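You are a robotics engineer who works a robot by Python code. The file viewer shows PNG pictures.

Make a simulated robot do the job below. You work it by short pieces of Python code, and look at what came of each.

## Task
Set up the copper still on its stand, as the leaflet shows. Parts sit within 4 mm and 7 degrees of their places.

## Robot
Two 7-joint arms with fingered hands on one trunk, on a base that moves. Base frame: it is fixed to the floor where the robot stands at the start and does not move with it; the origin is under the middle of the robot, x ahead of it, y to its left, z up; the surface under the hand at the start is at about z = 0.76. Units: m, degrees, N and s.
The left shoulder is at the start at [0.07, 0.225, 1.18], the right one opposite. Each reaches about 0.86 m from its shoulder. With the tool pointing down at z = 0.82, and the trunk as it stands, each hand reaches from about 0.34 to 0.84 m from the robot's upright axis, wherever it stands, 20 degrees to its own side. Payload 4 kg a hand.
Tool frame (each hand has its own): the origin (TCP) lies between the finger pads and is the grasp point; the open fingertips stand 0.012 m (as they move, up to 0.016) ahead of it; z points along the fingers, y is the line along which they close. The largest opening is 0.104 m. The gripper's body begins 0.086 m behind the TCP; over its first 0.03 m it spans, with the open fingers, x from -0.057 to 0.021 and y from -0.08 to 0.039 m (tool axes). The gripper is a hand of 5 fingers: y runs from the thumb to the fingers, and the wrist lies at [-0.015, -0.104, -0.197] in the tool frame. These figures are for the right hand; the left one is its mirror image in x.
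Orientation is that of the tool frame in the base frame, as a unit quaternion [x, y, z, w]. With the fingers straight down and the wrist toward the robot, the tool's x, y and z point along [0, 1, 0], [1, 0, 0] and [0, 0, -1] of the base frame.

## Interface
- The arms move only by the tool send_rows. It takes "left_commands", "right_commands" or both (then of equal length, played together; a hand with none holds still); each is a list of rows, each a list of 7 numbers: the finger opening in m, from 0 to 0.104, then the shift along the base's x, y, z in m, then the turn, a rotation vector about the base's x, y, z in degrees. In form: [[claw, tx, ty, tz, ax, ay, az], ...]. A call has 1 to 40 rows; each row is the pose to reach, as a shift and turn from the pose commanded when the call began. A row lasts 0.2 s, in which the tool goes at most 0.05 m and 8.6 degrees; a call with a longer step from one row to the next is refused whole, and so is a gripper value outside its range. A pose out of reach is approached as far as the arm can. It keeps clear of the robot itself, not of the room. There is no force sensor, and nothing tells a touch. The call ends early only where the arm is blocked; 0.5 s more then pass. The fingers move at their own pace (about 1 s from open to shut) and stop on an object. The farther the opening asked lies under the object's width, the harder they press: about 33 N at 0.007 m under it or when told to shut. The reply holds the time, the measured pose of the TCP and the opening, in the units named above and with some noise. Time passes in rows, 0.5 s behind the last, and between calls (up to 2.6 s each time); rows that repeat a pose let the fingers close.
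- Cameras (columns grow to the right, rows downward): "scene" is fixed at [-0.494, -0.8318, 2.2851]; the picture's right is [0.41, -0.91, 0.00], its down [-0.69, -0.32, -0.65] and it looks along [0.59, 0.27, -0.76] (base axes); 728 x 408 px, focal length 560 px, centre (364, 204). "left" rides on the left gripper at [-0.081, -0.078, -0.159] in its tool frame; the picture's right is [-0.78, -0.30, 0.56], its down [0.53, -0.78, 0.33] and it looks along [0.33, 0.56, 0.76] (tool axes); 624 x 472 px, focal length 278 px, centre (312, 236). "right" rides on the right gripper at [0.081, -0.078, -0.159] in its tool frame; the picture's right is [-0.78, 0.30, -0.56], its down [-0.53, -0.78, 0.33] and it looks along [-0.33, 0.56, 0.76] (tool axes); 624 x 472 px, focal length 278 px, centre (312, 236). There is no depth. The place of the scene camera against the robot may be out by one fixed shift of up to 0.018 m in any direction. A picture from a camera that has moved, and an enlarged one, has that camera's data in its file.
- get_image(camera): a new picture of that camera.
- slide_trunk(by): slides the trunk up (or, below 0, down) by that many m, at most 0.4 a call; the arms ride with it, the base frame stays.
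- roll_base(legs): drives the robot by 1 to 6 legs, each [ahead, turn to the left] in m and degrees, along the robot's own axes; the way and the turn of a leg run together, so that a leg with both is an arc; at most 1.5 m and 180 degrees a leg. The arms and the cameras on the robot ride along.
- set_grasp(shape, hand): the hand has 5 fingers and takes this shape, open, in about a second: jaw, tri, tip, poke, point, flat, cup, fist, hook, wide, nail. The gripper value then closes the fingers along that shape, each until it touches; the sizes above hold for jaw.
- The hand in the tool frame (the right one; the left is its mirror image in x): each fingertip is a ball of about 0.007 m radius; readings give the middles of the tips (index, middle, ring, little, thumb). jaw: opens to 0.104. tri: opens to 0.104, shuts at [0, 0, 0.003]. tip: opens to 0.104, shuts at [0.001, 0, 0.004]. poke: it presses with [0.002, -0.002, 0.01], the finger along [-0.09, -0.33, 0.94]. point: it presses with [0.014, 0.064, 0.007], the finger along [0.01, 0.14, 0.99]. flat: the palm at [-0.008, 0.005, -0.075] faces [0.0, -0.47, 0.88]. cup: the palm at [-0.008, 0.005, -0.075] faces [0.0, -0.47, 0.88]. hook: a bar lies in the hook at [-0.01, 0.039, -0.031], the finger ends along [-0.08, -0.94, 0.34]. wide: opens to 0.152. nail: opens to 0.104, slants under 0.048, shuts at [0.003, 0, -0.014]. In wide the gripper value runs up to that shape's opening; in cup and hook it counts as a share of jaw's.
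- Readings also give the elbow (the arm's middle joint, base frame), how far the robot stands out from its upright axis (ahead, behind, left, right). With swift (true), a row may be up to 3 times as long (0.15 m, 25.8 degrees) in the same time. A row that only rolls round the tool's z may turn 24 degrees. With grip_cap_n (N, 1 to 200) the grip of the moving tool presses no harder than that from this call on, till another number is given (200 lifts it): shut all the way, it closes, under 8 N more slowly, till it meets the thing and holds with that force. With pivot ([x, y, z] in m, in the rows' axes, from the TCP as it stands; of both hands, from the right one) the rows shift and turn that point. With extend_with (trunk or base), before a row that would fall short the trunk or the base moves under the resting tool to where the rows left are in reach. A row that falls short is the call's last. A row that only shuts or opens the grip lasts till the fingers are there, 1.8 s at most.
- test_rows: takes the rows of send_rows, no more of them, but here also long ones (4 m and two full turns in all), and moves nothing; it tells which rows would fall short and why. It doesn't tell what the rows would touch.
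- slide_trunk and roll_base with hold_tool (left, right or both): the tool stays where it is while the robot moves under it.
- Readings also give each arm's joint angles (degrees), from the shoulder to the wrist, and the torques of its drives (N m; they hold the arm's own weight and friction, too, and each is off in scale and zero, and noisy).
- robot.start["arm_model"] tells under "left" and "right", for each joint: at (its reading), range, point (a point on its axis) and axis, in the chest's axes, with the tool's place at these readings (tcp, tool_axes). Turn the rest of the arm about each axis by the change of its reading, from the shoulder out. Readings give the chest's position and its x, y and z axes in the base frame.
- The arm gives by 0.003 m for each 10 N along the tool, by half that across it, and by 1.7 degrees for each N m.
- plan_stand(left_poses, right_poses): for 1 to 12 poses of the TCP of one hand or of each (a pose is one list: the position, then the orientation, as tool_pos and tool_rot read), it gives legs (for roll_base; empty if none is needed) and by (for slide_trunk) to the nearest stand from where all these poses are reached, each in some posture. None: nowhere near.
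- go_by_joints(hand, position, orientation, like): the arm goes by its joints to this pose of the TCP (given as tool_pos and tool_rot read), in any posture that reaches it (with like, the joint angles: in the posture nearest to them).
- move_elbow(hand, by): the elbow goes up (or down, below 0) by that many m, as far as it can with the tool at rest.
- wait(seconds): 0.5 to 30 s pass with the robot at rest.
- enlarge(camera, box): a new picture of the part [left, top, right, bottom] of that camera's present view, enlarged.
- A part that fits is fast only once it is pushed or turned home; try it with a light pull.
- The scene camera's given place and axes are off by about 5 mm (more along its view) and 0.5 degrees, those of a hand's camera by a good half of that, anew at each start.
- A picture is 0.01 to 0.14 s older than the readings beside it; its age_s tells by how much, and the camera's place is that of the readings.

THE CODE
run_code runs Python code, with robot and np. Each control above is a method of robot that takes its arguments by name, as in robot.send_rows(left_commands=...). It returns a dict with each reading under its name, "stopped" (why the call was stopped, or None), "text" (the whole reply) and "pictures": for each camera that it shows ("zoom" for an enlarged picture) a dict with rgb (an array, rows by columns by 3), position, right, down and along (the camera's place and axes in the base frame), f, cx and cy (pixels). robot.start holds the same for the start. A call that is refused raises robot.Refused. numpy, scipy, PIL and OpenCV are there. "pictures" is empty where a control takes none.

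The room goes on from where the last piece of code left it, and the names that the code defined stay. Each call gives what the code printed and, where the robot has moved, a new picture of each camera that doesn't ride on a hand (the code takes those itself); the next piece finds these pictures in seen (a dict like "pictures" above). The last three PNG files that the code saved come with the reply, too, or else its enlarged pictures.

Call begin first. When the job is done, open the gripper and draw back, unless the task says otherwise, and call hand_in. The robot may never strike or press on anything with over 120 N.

Request:
begin()

```text
The code runs in /workdir/runs/start0.
clock: 0.0
left_tool_pos: [0.5981, -0.009, 1.1803]
left_tool_rot: [0.707, 0.707, 0.001, 0.001]
left_finger_gap: 0.1038
left_shape: jaw
left_fingertips: [[-0.0054, 0.0579, 0.0036], [0.0107, 0.0583, 0.0049], [0.0273, 0.06, 0.0001], [0.0434, 0.0572, -0.0189], [0.0001, -0.0595, 0.0022]]
left_joint angles: [84.4, -0.5, -42.0, 79.5, 32.5, -114.8, 46.6]
left_joint torques: [18.17, 0.12, 5.0, 2.15, -0.54, 0.6, -0.07]
left_elbow: [0.4013, 0.2083, 1.1628]
right_tool_pos: [0.3022, -0.4574, 1.1226]
right_tool_rot: [0.707, 0.707, 0.0, 0.0]
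right_finger_gap: 0.1036
right_shape: jaw
right_fingertips: [[0.0059, 0.0578, 0.003], [-0.0112, 0.0594, 0.0042], [-0.0283, 0.0596, 0.0005], [-0.0433, 0.057, -0.0191], [0.0, -0.0584, 0.0019]]
right_joint angles: [-15.8, 64.3, 71.8, 129.0, 87.9, -112.0, 15.5]
right_joint torques: [2.14, 9.59, 4.11, -1.36, -0.19, 0.64, 0.01]
right_elbow: [0.043, -0.5311, 1.0574]
trunk travel left (down, up): [-0.675, 0.265]
robot x, y, heading: [-0.0032, -0.0019, -0.2]
stands out: [0.676, 0.27, 0.308, 0.595]
chest position: [0.0009, 0.0008, 1.1796]
chest axes: [[1.0, 0.0, -0.0002], [0.0, 1.0, 0.0002], [0.0002, -0.0002, 1.0]]
at 0 s; pictures: scene
```

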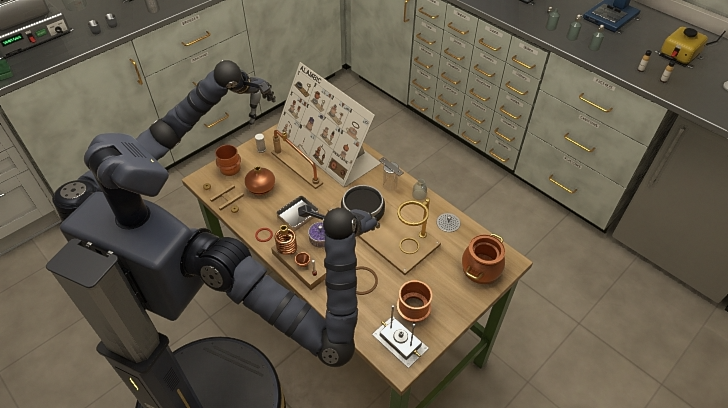

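```python
from PIL import Image
import numpy as np
def sv(p,name,scale=1):
    im=Image.fromarray(np.asarray(p['rgb']).astype(np.uint8))
    if scale!=1: im=im.resize((int(im.width*scale),int(im.height*scale)),Image.LANCZOS)
    im.save(name)
print(robot.start.keys())
r=robot.enlarge(camera='scene',box=[265,55,385,190]); sv(r['pictures']['zoom'],'a.png'); print(r['pictures']['zoom']['rgb'].shape)
r=robot.get_image(camera='left'); sv(r['pictures']['left'],'b.png',1.5)
r=robot.get_image(camera='right'); sv(r['pictures']['right'],'c.png',1.5)
print(r['text'])
print(robot.start['arm_model'])
```

```text
dict_keys(['stopped', 'text', 'clock', 'left_tool_pos', 'left_tool_rot', 'left_finger_gap', 'left_shape', 'left_fingertips', 'left_joint angles', 'left_joint torques', 'left_elbow', 'right_tool_pos', 'right_tool_rot', 'right_finger_gap', 'right_shape', 'right_fingertips', 'right_joint angles', 'right_joint torques', 'right_elbow', 'trunk travel left (down, up)', 'robot x, y, heading', 'stands out', 'chest position', 'chest axes', 'pictures', 'arm_model'])
(408, 728, 3)
taken
{'left': {'at': [84.41, -0.51, -42.0, 79.52, 32.53, -114.77, 46.58], 'range': [[-66.0, 170.0], [-23.0, 147.0], [-147.0, 147.0], [2.0, 144.0], [-164.0, 164.0], [-115.0, 115.0], [-172.0, 172.0]], 'point': [[0.0698, 0.1552, 0.0], [0.0698, 0.2252, 0.0], [0.1683, 0.2244, -0.0096], [0.3996, 0.2089, -0.0172], [0.4433, 0.1458, 0.0486], [0.4953, 0.0068, 0.1983], [0.5284, 0.0068, 0.1544]], 'axis': [[0.0, -1.0, 0.0002], [0.0972, 0.0002, 0.9953], [-0.9952, 0.0089, 0.0972], [-0.0716, -0.7432, -0.6652], [-0.2463, 0.6594, -0.7103], [-0.5801, -0.6874, -0.437], [-0.6018, 0.0001, 0.7986]], 'slides': [False, False, False, False, False, False, False], 'tcp': [0.5997, -0.0083, 0.0011], 'tool_axes': [[0.0, 1.0, -0.0002], [1.0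, 0.0, 0.0], [0.0, -0.0002, -1.0]]}, 'right': {'at': [-15.82, 64.26, 71.85, 129.05, 87.9, -111.98, 15.45], 'range': [[-66.0, 170.0], [-23.0, 147.0], [-147.0, 147.0], [2.0, 144.0], [-164.0, 164.0], [-115.0, 115.0], [-172.0, 172.0]], 'point': [[0.0698, -0.1548, 0.0001], [0.0698, -0.2248, 0.0001], [0.0581, -0.314, -0.0412], [0.0414, -0.5303, -0.1229], [0.0948, -0.525, -0.0371], [0.1977, -0.4729, 0.1393], [0.2308, -0.4728, 0.0954]], 'axis': [[0.0, -1.0, 0.0002], [-0.9622, 0.0001, 0.2725], [-0.1183, -0.9009, -0.4176], [-0.8378, -0.1352, 0.529], [0.4885, 0.2472, 0.8368], [0.213, -0.9638, 0.1604], [0.6019, 0.0001, -0.7986]], 'slides': [False, False, False, False, False, False, False], 'tcp': [0.3022, -0.4578, -0.0579], 'tool_axes': [[-0.0002, 1.0, 0.0], [1.0, 0.0002, 0.0001], [0.0001, 0.0, -1.0]]}}
at 0 s; pictures: a.png, b.png, c.png
```

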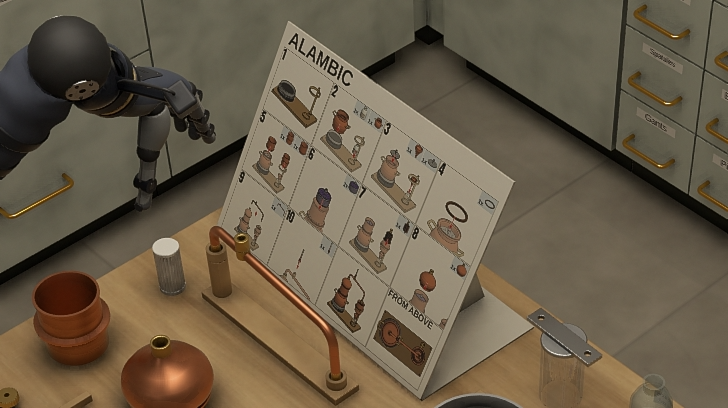

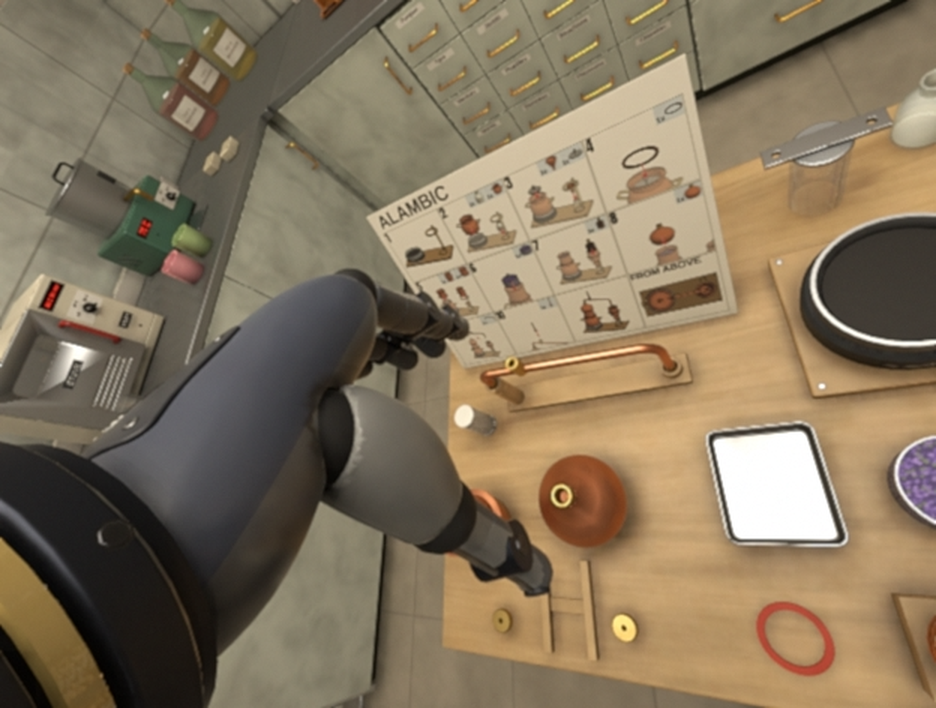

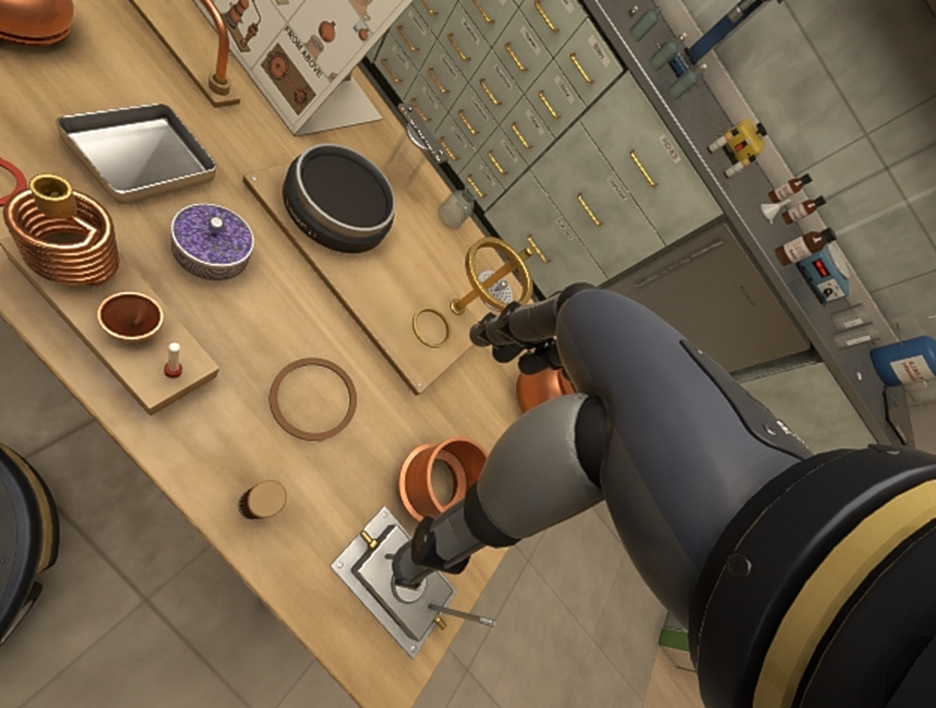

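```python
r=robot.enlarge(camera='left',box=[240,30,500,250]); sv(r['pictures']['zoom'],'a.png',2); print(r['pictures']['zoom']['rgb'].shape)
r=robot.enlarge(camera='scene',box=[275,60,375,130]); sv(r['pictures']['zoom'],'b.png',2)
r=robot.enlarge(camera='scene',box=[275,115,375,185]); sv(r['pictures']['zoom'],'c.png',2)
print({k:v for k,v in r['pictures']['zoom'].items() if k!='rgb'})
```

```text
(472, 624, 3)
{'position': array([-0.494 , -0.8318,  2.2851]), 'right': array([ 0.4146, -0.91  ,  0.    ]), 'down': array([-0.6913, -0.315 , -0.6504]), 'along': array([ 0.5918,  0.2697, -0.7596]), 'f': 3266.8, 'cx': 591.3, 'cy': 518.7, 'age_s': 0.07}
at 0 s; pictures: a.png, b.png, c.png
```

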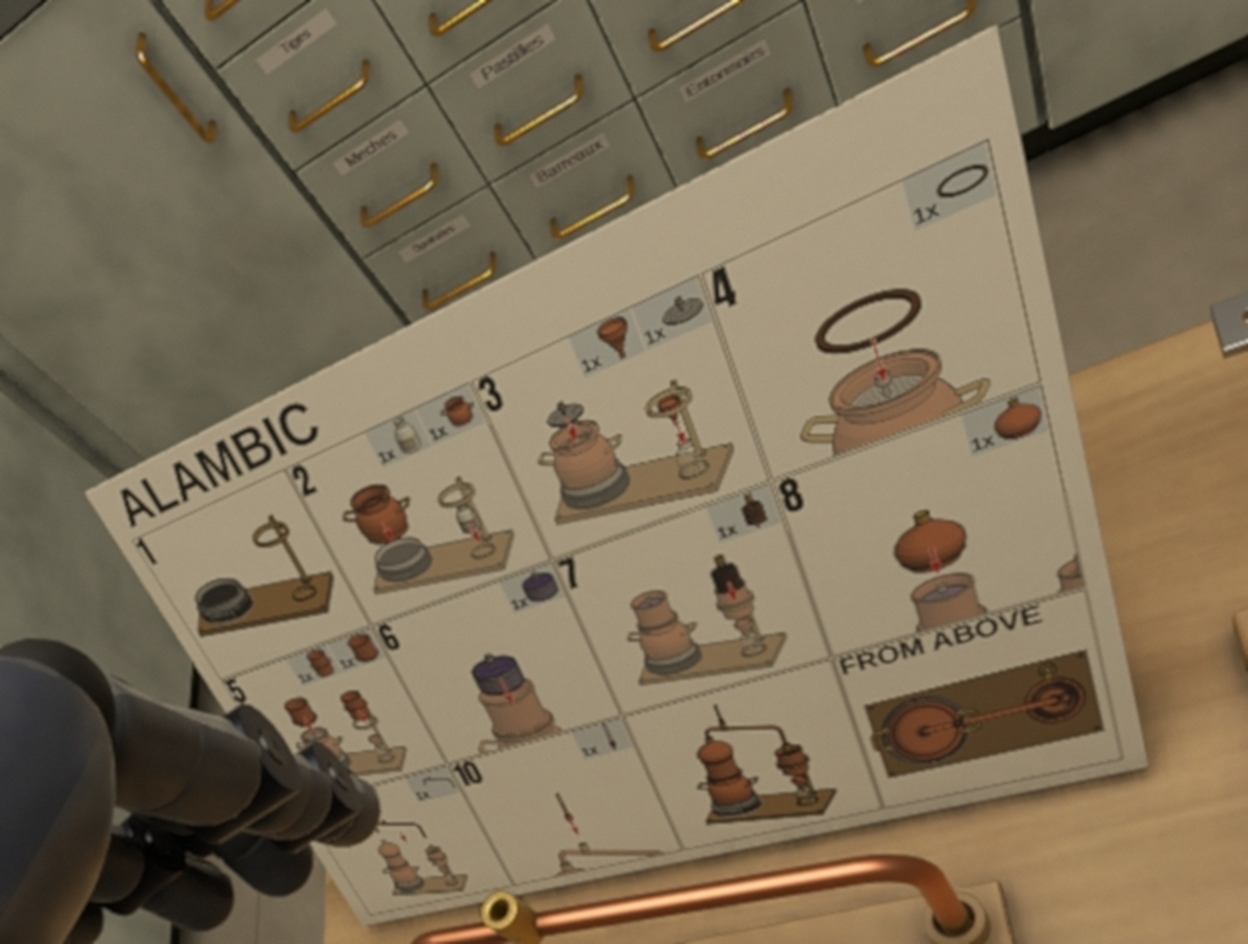

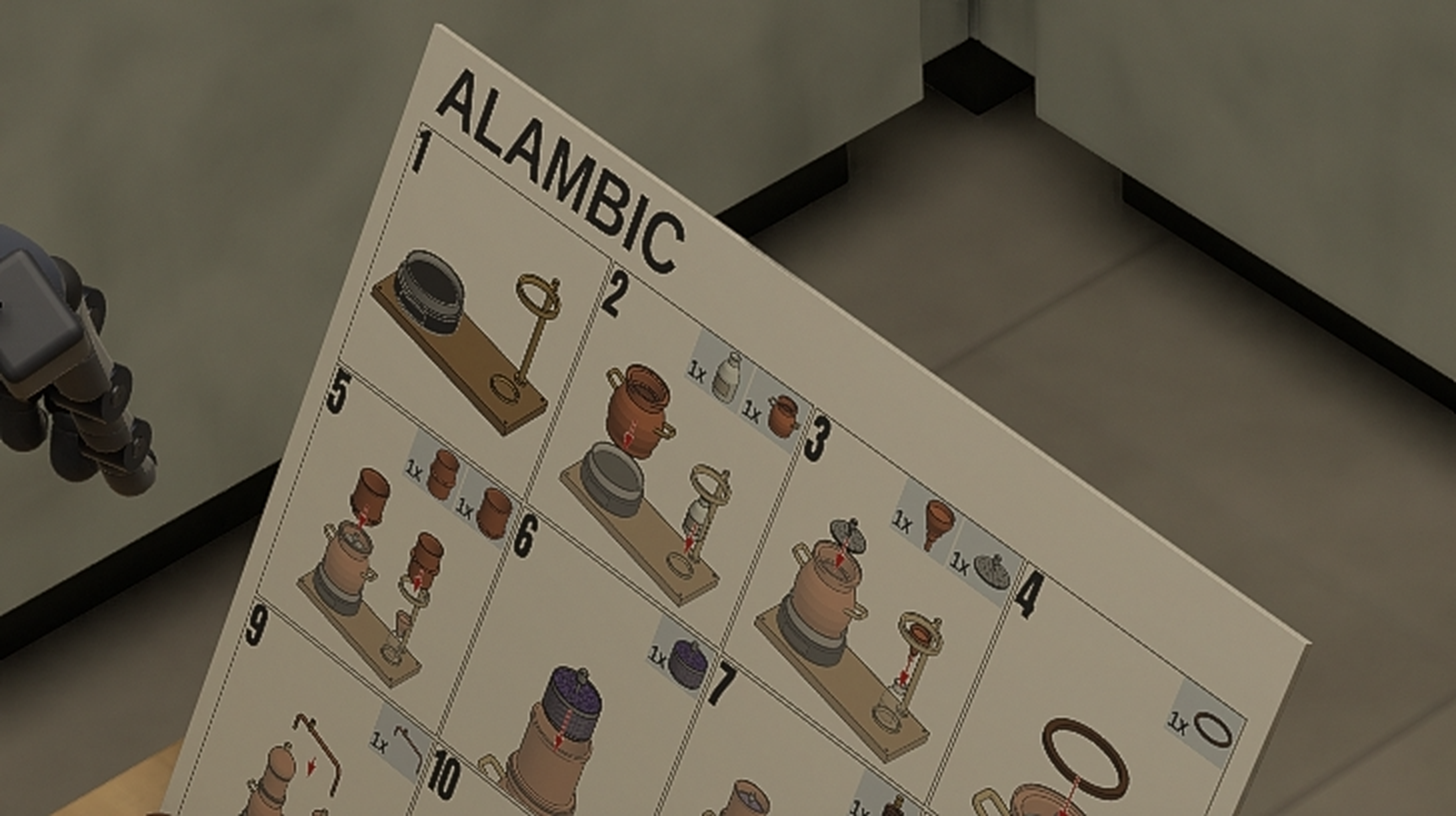

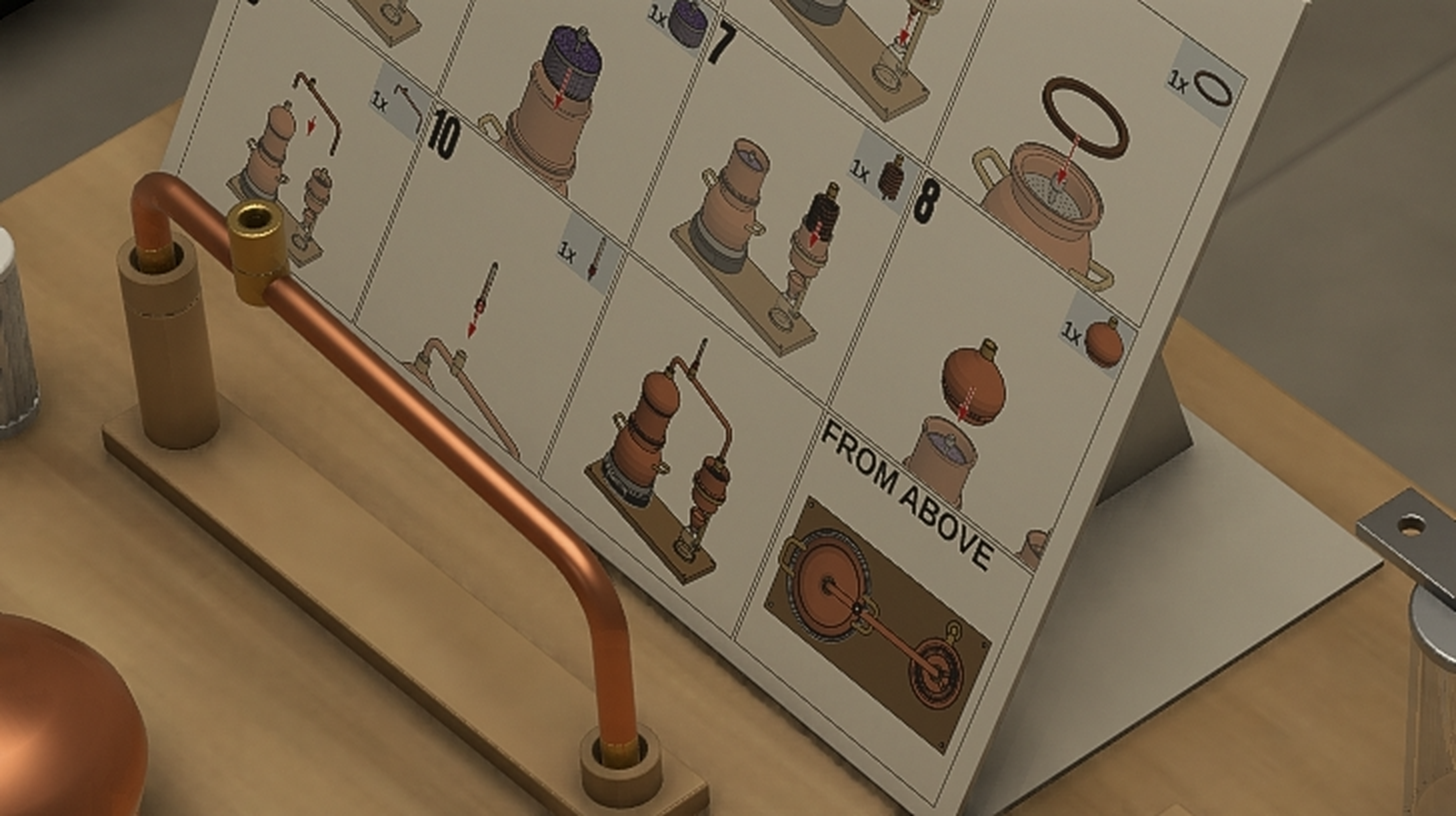

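```python
Z={}
def zoom(cam,box,name=None,scale=2):
    r=robot.enlarge(camera=cam,box=[int(b) for b in box]); p=r['pictures']['zoom']
    if name: sv(p,name,scale)
    return p
Z['L']=zoom('scene',[180,120,360,260],'a.png')
Z['M']=zoom('scene',[260,180,440,320],'b.png')
Z['R']=zoom('scene',[355,150,535,290],'c.png')
```

```text
at 0 s; pictures: a.png, b.png, c.png
```

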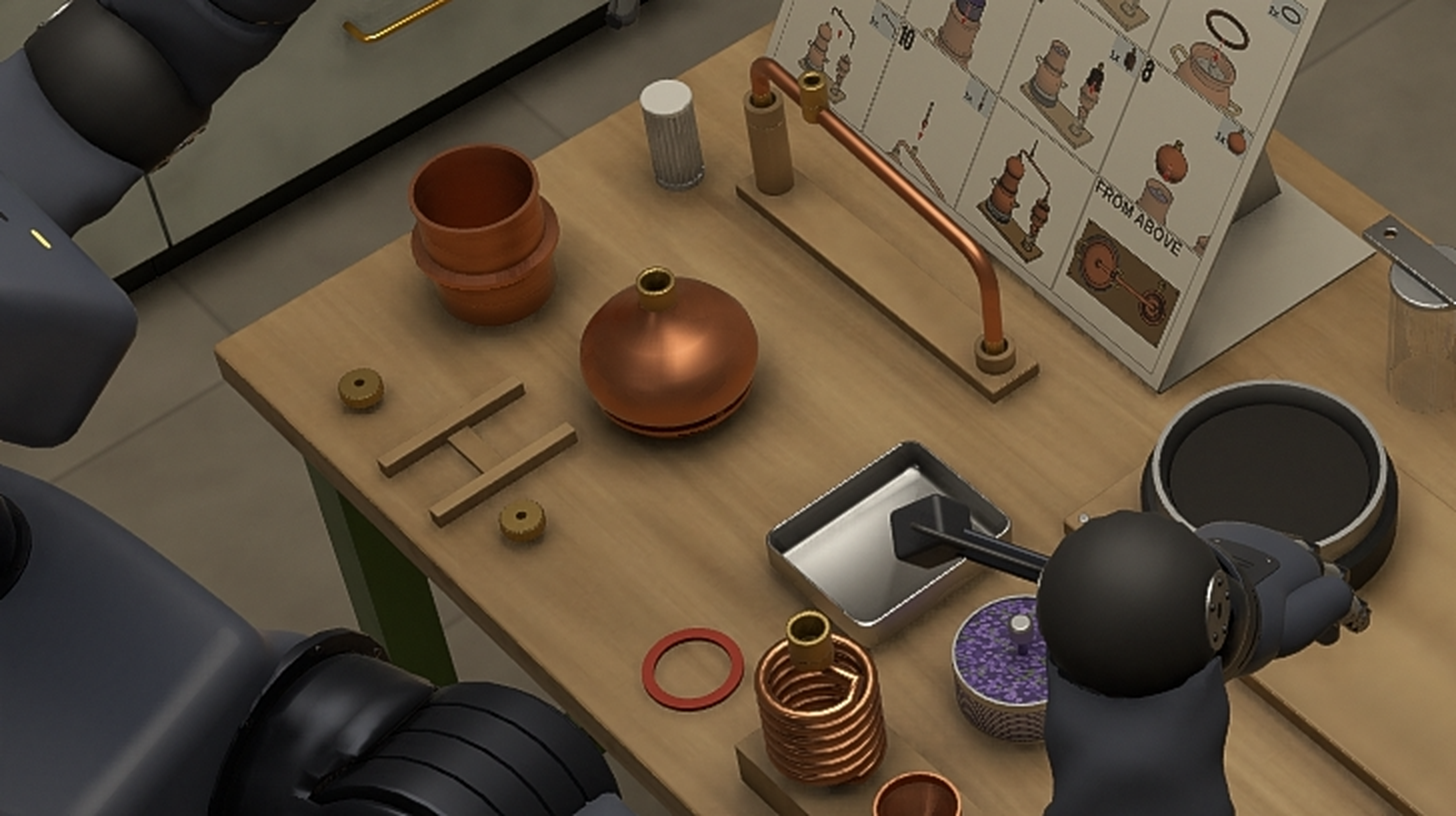

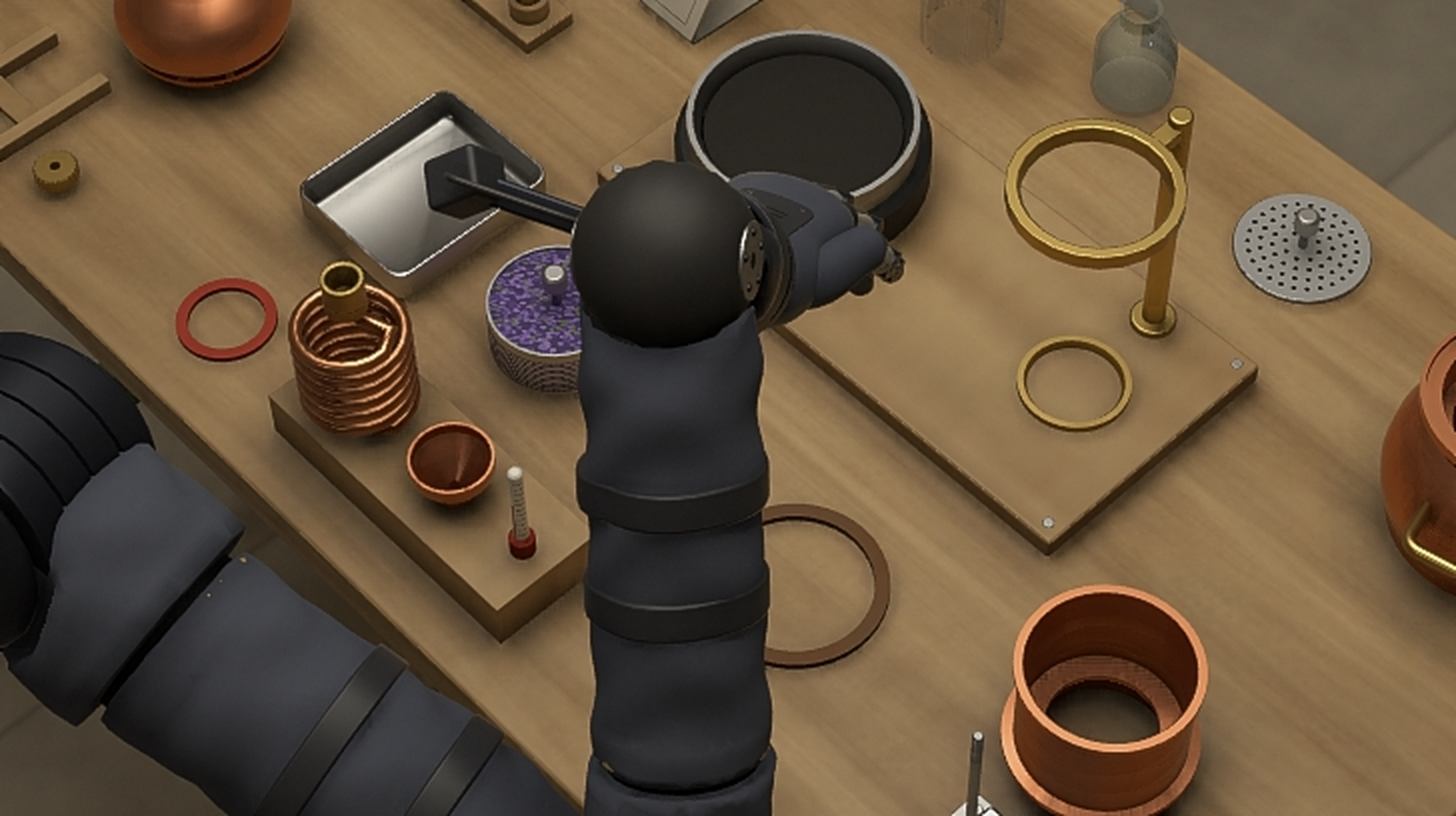

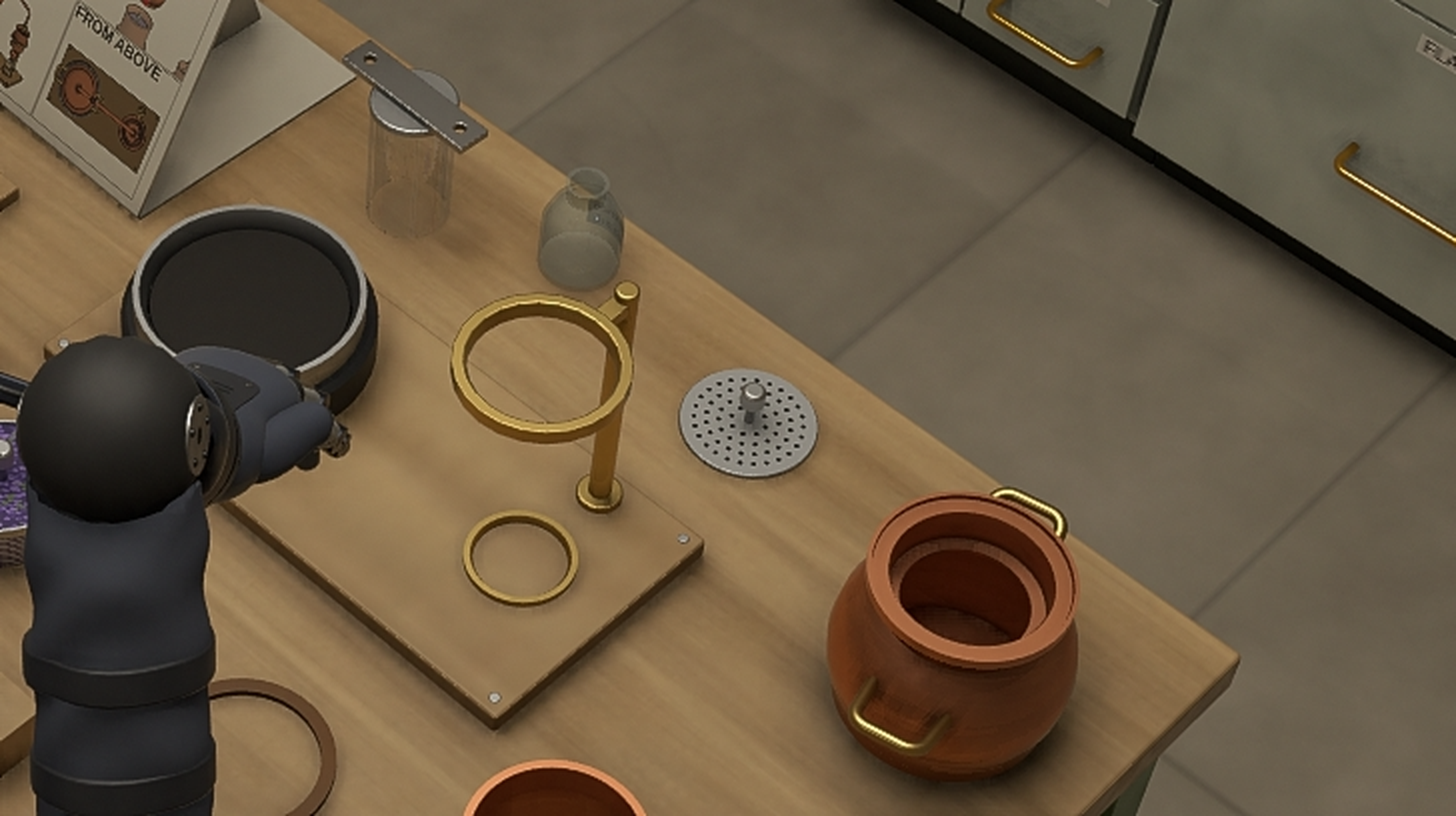

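```python
import cv2, time
from scipy.spatial.transform import Rotation as Rot
from scipy.optimize import least_squares
np.set_printoptions(precision=4,suppress=True,linewidth=150)
def ray(p,u,v):
    d=np.array(p['along'])+np.array(p['right'])*(u-p['cx'])/p['f']+np.array(p['down'])*(v-p['cy'])/p['f']
    return np.array(p['position']),d/np.linalg.norm(d)
def onz(p,u,v,z):
    o,d=ray(p,u,v); return o+d*(z-o[2])/d[2]
def proj(p,X):
    X=np.asarray(X,float)-np.array(p['position'])
    zz=X@np.array(p['along'])
    return np.stack([p['cx']+p['f']*(X@np.array(p['right']))/zz,p['cy']+p['f']*(X@np.array(p['down']))/zz],-1)
def tri(obs):
    A=np.zeros((3,3));b=np.zeros(3);rs=[]
    for p,u,v in obs:
        o,d=ray(p,u,v);M=np.eye(3)-np.outer(d,d);A+=M;b+=M@o;rs.append((o,M))
    X=np.linalg.solve(A,b)
    return X,[round(float(np.linalg.norm(M@(X-o))),4) for o,M in rs]
def topview(p,z,x0,x1,y0,y1,res=0.001):
    # image up = +x, left = +y
    xs=np.arange(x1,x0,-res); ys=np.arange(y1,y0,-res)
    X,Y=np.meshgrid(xs,ys,indexing='ij')
    uv=proj(p,np.stack([X,Y,np.full_like(X,z)],-1)).astype(np.float32)
    return cv2.remap(np.asarray(p['rgb']).astype(np.uint8),uv[...,0]-0.5,uv[...,1]-0.5,cv2.INTER_CUBIC)
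S=robot.start['pictures']['scene']
for n,uv in dict(c1=(183,179),c2=(531,263),c3=(403,391)).items(): print(n,onz(S,*uv,0.76))
for n,(k,u,v) in dict(bucket=('L',495,280),hood=('L',668,385),pipeA=('L',773,180),pipeB=('L',995,365),burner=('R',250,330),botring=('R',520,557),bottle=('R',580,255),sieve=('R',748,423),pot=('R',950,690),col=('M',1100,760),gask=('M',805,585),basket=('M',545,345),coil=('M',358,390),fun=('M',450,500),therm=('M',522,560),b1=('R',495,728),b2=('R',703,553)).items():
    print(n,onz(Z[k],u/2,v/2,0.76))
Z['B']=zoom('scene',[340,260,520,400],'a.png')
im=topview(S,0.76,0.1,1.0,-0.9,0.5,0.001); Image.fromarray(im).save('b.png')
```

```text
c1 [0.5263 0.374  0.76  ]
c2 [ 0.6894 -0.8955  0.76  ]
c3 [ 0.1151 -0.6736  0.76  ]
bucket [0.647  0.2462 0.76  ]
hood [0.6141 0.0953 0.76  ]
pipeA [0.8029 0.1288 0.76  ]
pipeB [ 0.7151 -0.0847  0.76  ]
burner [ 0.6816 -0.2922  0.76  ]
botring [ 0.5898 -0.5057  0.76  ]
bottle [ 0.8229 -0.4541  0.76  ]
sieve [ 0.7387 -0.5933  0.76  ]
pot [ 0.6037 -0.7584  0.76  ]
col [ 0.365 -0.609  0.76 ]
gask [ 0.3996 -0.4218  0.76  ]
basket [ 0.4868 -0.2152  0.76  ]
coil [ 0.4133 -0.1321  0.76  ]
fun [ 0.3681 -0.217   0.76  ]
therm [ 0.3495 -0.2724  0.76  ]
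b1 [ 0.4747 -0.5361  0.76  ]
b2 [ 0.6364 -0.6009  0.76  ]
at 0 s; pictures: a.png, b.png
```

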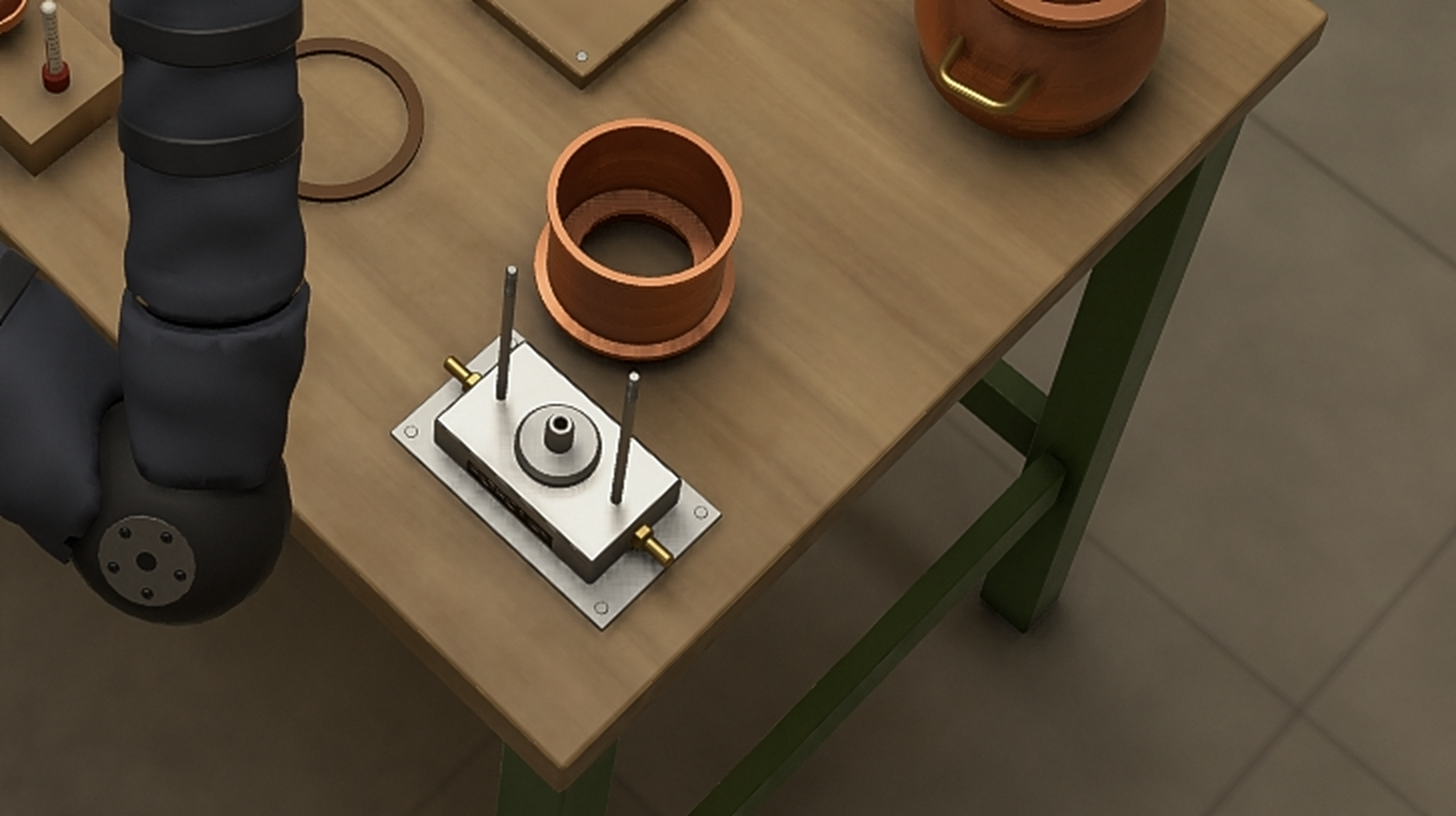

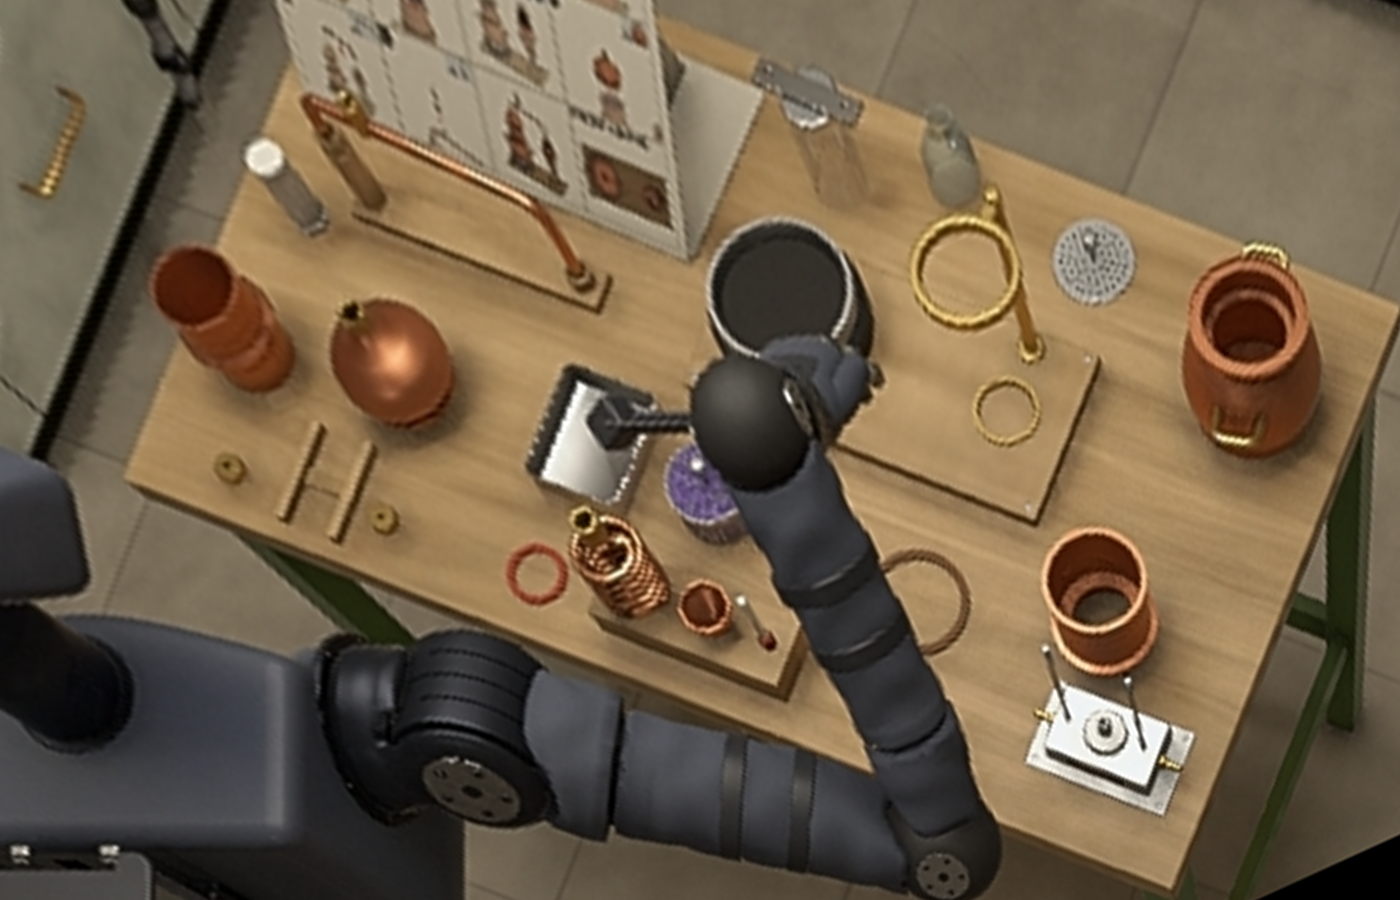

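```python
R0=np.array([[0,1,0],[1,0,0],[0,0,-1.]]).T
def Rz(a): return Rot.from_euler('z',a,degrees=True).as_matrix()
def Ry(a): return Rot.from_euler('y',a,degrees=True).as_matrix()
def Rx(a): return Rot.from_euler('x',a,degrees=True).as_matrix()
def ori(yaw=0,pitch=0,roll=0,side=0):
    # roll about tool z first, pitch: fingers tilt forward, side: about forward axis, yaw about base z
    return Rz(yaw)@Rx(side)@Ry(-pitch)@R0@Rz(roll)
def q(R): return Rot.from_matrix(R).as_quat().tolist()
last={}
def upd(r):
    last.update({k:v for k,v in r.items() if k not in('pictures',)}); return r
def pose(h,r=None):
    r=r or last
    return np.array(r[h+'_tool_pos']),Rot.from_quat(r[h+'_tool_rot']).as_matrix()
rs=[robot.wait(seconds=0.5) for i in range(6)]
for r in rs: print(r['left_tool_pos'],r['left_tool_rot'],r['right_tool_pos'],r['right_tool_rot'],r['robot x, y, heading'],r['clock'])
upd(r)
for i in range(4):
    r=robot.get_image(camera='right'); p=r['pictures']['right']; print(r.keys(), {k:v for k,v in p.items() if k!='rgb'})
```

```text
[0.5981, -0.009, 1.1802] [0.707, 0.707, 0.001, 0.001] [0.3021, -0.4574, 1.1226] [0.707, 0.707, 0.0, 0.0] [-0.0032, -0.0019, -0.2] 0.5
[0.598, -0.009, 1.1803] [0.707, 0.707, 0.001, 0.001] [0.3021, -0.4574, 1.1226] [0.707, 0.707, 0.0, 0.0] [-0.0032, -0.0019, -0.2] 1.0
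[0.598, -0.009, 1.1803] [0.707, 0.707, 0.001, 0.001] [0.3021, -0.4574, 1.1226] [0.707, 0.707, 0.0, 0.0] [-0.0032, -0.0019, -0.2] 1.5
[0.598, -0.009, 1.1803] [0.707, 0.707, 0.001, 0.001] [0.3021, -0.4574, 1.1226] [0.707, 0.707, 0.0, 0.0] [-0.0032, -0.0019, -0.2] 2.0
[0.598, -0.009, 1.1803] [0.707, 0.707, 0.001, 0.001] [0.3021, -0.4574, 1.1226] [0.707, 0.707, 0.0, 0.0] [-0.0032, -0.0019, -0.2] 2.5
[0.598, -0.009, 1.1803] [0.707, 0.707, 0.001, 0.001] [0.3021, -0.4574, 1.1226] [0.707, 0.707, 0.0, 0.0] [-0.0032, -0.0019, -0.2] 3.1
dict_keys(['stopped', 'text', 'taken', 'pictures']) {'position': array([ 0.2247, -0.3772,  1.2806]), 'right': array([ 0.2965, -0.7763,  0.5563]), 'down': array([-0.7775, -0.5345, -0.3315]), 'along': array([ 0.5546, -0.3342, -0.762 ]), 'f': 278.0, 'cx': 312.0, 'cy': 236.0, 'age_s': 0.086}
dict_keys(['stopped', 'text', 'taken', 'pictures']) {'position': array([ 0.2247, -0.3772,  1.2806]), 'right': array([ 0.2965, -0.7763,  0.5563]), 'down': array([-0.7775, -0.5345, -0.3315]), 'along': array([ 0.5546, -0.3342, -0.762 ]), 'f': 278.0, 'cx': 312.0, 'cy': 236.0, 'age_s': 0.086}
dict_keys(['stopped', 'text', 'taken', 'pictures']) {'position': array([ 0.2247, -0.3772,  1.2806]), 'right': array([ 0.2965, -0.7763,  0.5563]), 'down': array([-0.7775, -0.5345, -0.3315]), 'along': array([ 0.5546, -0.3342, -0.762 ]), 'f': 278.0, 'cx': 312.0, 'cy': 236.0, 'age_s': 0.086}
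dict_keys(['stopped', 'text', 'taken', 'pictures']) {'position': array([ 0.2247, -0.3772,  1.2806]), 'right': array([ 0.2965, -0.7763,  0.5563]), 'down': array([-0.7775, -0.5345, -0.3315]), 'along': array([ 0.5546, -0.3342, -0.762 ]), 'f': 278.0, 'cx': 312.0, 'cy': 236.0, 'age_s': 0.086}
at 3 s; pictures: scene
```

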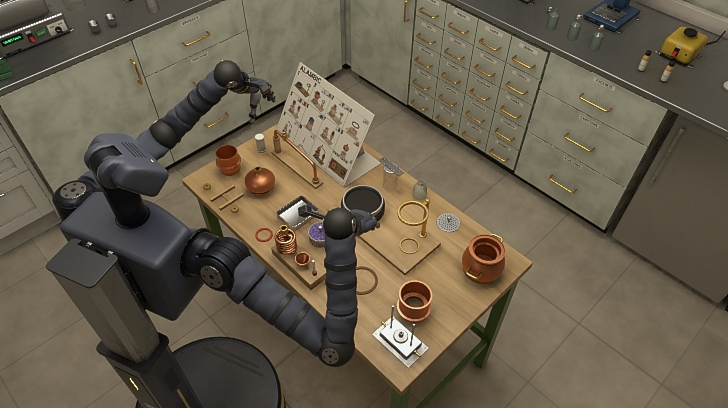

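```python
cmd={}; grip={'left':0.104,'right':0.104}
def sync(h=None):
    for hh in ([h] if h else ['left','right']): cmd[hh]=pose(hh)
sync()
def mkrows(h,wps,g=None,v=0.04,w=7.0,pivot=None):
    p0,R0_=cmd[h]; rows=[]; pc,Rc=p0.copy(),R0_.copy(); gc=grip[h]
    for wp in wps:
        p,R=np.array(wp[0],float),(wp[1] if len(wp)>1 and wp[1] is not None else Rc)
        gg=wp[2] if len(wp)>2 and wp[2] is not None else (g if g is not None else gc)
        vv=wp[3] if len(wp)>3 else v
        rv=Rot.from_matrix(R@Rc.T).as_rotvec()
        n=max(1,int(np.ceil(max(np.linalg.norm(p-pc)/vv,np.degrees(np.linalg.norm(rv))/w)-1e-9)))
        for i in range(1,n+1):
            t=i/n; pi=pc+(p-pc)*t; Ri=Rot.from_rotvec(rv*t).as_matrix()@Rc
            rows.append((gg,pi,Ri))
        pc,Rc,gc=p,R,gg
    return rows
def rel(h,rows):
    p0,R0_=cmd[h]
    return [[float(g)]+(p-p0).tolist()+np.degrees(Rot.from_matrix(R@R0_.T).as_rotvec()).tolist() for g,p,R in rows]
def rep(h):
    p,R=pose(h); pc,Rc=cmd[h]
    print(h,'pos',p,'err mm',np.round((p-pc)*1000,1),'rot err',np.round(np.degrees(Rot.from_matrix(R@Rc.T).as_rotvec()),1),'gap',last[h+'_finger_gap'],'J',last[h+'_joint angles'],'elb',last[h+'_elbow'])
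class Stop(Exception): pass
def play(h,rows,quiet=False,**kw):
    while rows:
        ch,rows=rows[:36],rows[36:]
        r=upd(robot.send_rows(**{h+'_commands':rel(h,ch)},**kw))
        cmd[h]=(ch[-1][1].copy(),ch[-1][2].copy()); grip[h]=ch[-1][0]
        if r['stopped']:
            print('STOPPED',r['stopped']); rep(h); sync(h); raise Stop(r['stopped'])
    if not quiet: rep(h)
    return r
def path(h,wps,g=None,v=0.04,w=7.0,quiet=False,**kw): return play(h,mkrows(h,wps,g,v,w),quiet,**kw)
def go(h,p=None,R=None,g=None,v=0.04,w=7.0,quiet=False,**kw):
    return path(h,[(cmd[h][0] if p is None else p,R)],g,v,w,quiet,**kw)
def by(h,d,**kw): return go(h,cmd[h][0]+np.array(d,float),**kw)
def setg(h,g,n=1,**kw): return play(h,[(g,cmd[h][0],cmd[h][1])]*n,**kw)
def test(h,wps):
    rows=[]; Rc=cmd[h][1]
    for wp in wps:
        Rc=wp[1] if len(wp)>1 and wp[1] is not None else Rc
        rows.append((grip[h],np.array(wp[0],float),Rc))
    r=robot.test_rows(**{h+'_commands':rel(h,rows)}); print(r['text']); return r
def shot(h,name=None,scale=1.5):
    p=robot.get_image(camera=h)['pictures'][h]
    if h!='scene': p['tool']=pose(h)
    if name: sv(p,name,scale)
    return p
P0={'left':shot('left'),'right':shot('right')}
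r=upd(robot.roll_base(legs=[[0,-21.3]])); print(r['text']); sync()
```

```text
clock: 4.7
left_tool_pos: [0.5589, -0.2188, 1.1804]
left_tool_rot: [0.822, 0.569, 0.0, -0.001]
left_finger_gap: 0.1038
left_shape: jaw
left_fingertips: [[-0.0054, 0.0579, 0.0036], [0.0107, 0.0583, 0.0049], [0.0273, 0.06, 0.0001], [0.0434, 0.0572, -0.0189], [0.0001, -0.0595, 0.0022]]
left_joint angles: [84.4, -0.5, -42.0, 79.4, 32.5, -114.7, 46.5]
left_joint torques: [17.84, 0.15, 4.67, 2.59, -0.4, 0.58, 0.05]
left_elbow: [0.4482, 0.0549, 1.1607]
right_tool_pos: [0.1225, -0.5353, 1.1218]
right_tool_rot: [0.822, 0.57, -0.001, -0.001]
right_finger_gap: 0.1036
right_shape: jaw
right_fingertips: [[0.0059, 0.0578, 0.003], [-0.0112, 0.0594, 0.0042], [-0.0283, 0.0596, 0.0005], [-0.0433, 0.057, -0.0191], [0.0, -0.0584, 0.0019]]
right_joint angles: [-15.8, 64.3, 71.7, 129.0, 87.8, -111.9, 15.4]
right_joint torques: [1.72, 9.84, 3.97, -1.28, -0.22, 0.59, 0.04]
right_elbow: [-0.1466, -0.5128, 1.0545]
trunk travel left (down, up): [-0.675, 0.265]
robot x, y, heading: [0.0014, 0.0005, -20.4]
stands out: [0.677, 0.27, 0.308, 0.594]
chest position: [0.0005, 0.001, 1.1793]
chest axes: [[0.936, -0.3521, -0.0005], [0.3521, 0.936, -0.0007], [0.0007, 0.0005, 1.0]]
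at 5 s; pictures: scene
```

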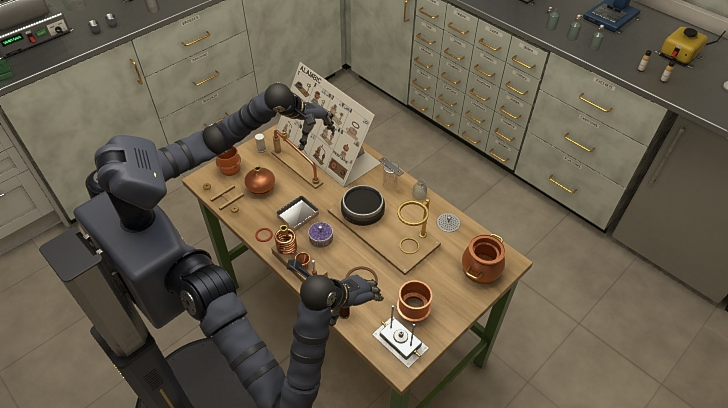

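```python
TH=-21.3; TB=Rz(TH)   # table->base
def conv(p):
    if p.get('conv'): return p
    p=dict(p)
    for k in ('position','right','down','along'): p[k]=TB.T@np.array(p[k],float)
    p['conv']=True; return p
def pose(h,r=None):
    r=r or last
    return TB.T@np.array(r[h+'_tool_pos']),TB.T@Rot.from_quat(r[h+'_tool_rot']).as_matrix()
def rel(h,rows):
    p0,R0_=cmd[h]
    return [[float(g)]+(TB@(p-p0)).tolist()+(TB@np.degrees(Rot.from_matrix(R@R0_.T).as_rotvec())).tolist() for g,p,R in rows]
def rep(h):
    p,R=pose(h); pc,Rc=cmd[h]
    print(h,'pos',p,'err mm',np.round((p-pc)*1000,1),'rot err',np.round(np.degrees(Rot.from_matrix(R@Rc.T).as_rotvec()),1),'gap',last[h+'_finger_gap'],'J',last[h+'_joint angles'],'elb',TB.T@np.array(last[h+'_elbow']))
def shot(h,name=None,scale=1.5):
    p=conv(robot.get_image(camera=h)['pictures'][h]); p['cam']=h
    if h!='scene': p['tool']=pose(h)
    if name: sv(p,name,scale)
    return p
def zoom(cam,box,name=None,scale=2):
    r=robot.enlarge(camera=cam,box=[int(b) for b in box]); p=conv(r['pictures']['zoom']); p['cam']=cam
    if cam!='scene': p['tool']=pose(cam)
    if name: sv(p,name,scale)
    return p
def gj(h,p,R,like=None):
    kw={} if like is None else {'like':list(like)}
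    r=upd(robot.go_by_joints(hand=h,position=(TB@np.array(p,float)).tolist(),orientation=q(TB@R),**kw))
    if r['stopped']: print('STOPPED',r['stopped'])
    cmd[h]=(np.array(p,float),R); rep(h); sync(h); return r
def base():
    x,y,hd=last['robot x, y, heading']; return np.r_[(TB.T@[x,y,0])[:2],hd-TH]
for k in Z: Z[k]=conv(Z[k])
S=conv(S); sync()
rep('left');rep('right')
shot('left','a.png');shot('right','b.png')
Z['M2']=zoom('scene',[260,180,440,320],'c.png')
```

```text
left pos [ 0.6002 -0.0008  1.1804] err mm [0. 0. 0.] rot err [0. 0. 0.] gap 0.1038 J [84.4, -0.5, -42.0, 79.4, 32.5, -114.7, 46.5] elb [0.3976 0.214  1.1607]
right pos [ 0.3086 -0.4542  1.1218] err mm [0. 0. 0.] rot err [0. 0. 0.] gap 0.1036 J [-15.8, 64.3, 71.7, 129.0, 87.8, -111.9, 15.4] elb [ 0.0497 -0.531   1.0545]
at 5 s; pictures: a.png, b.png, c.png
```

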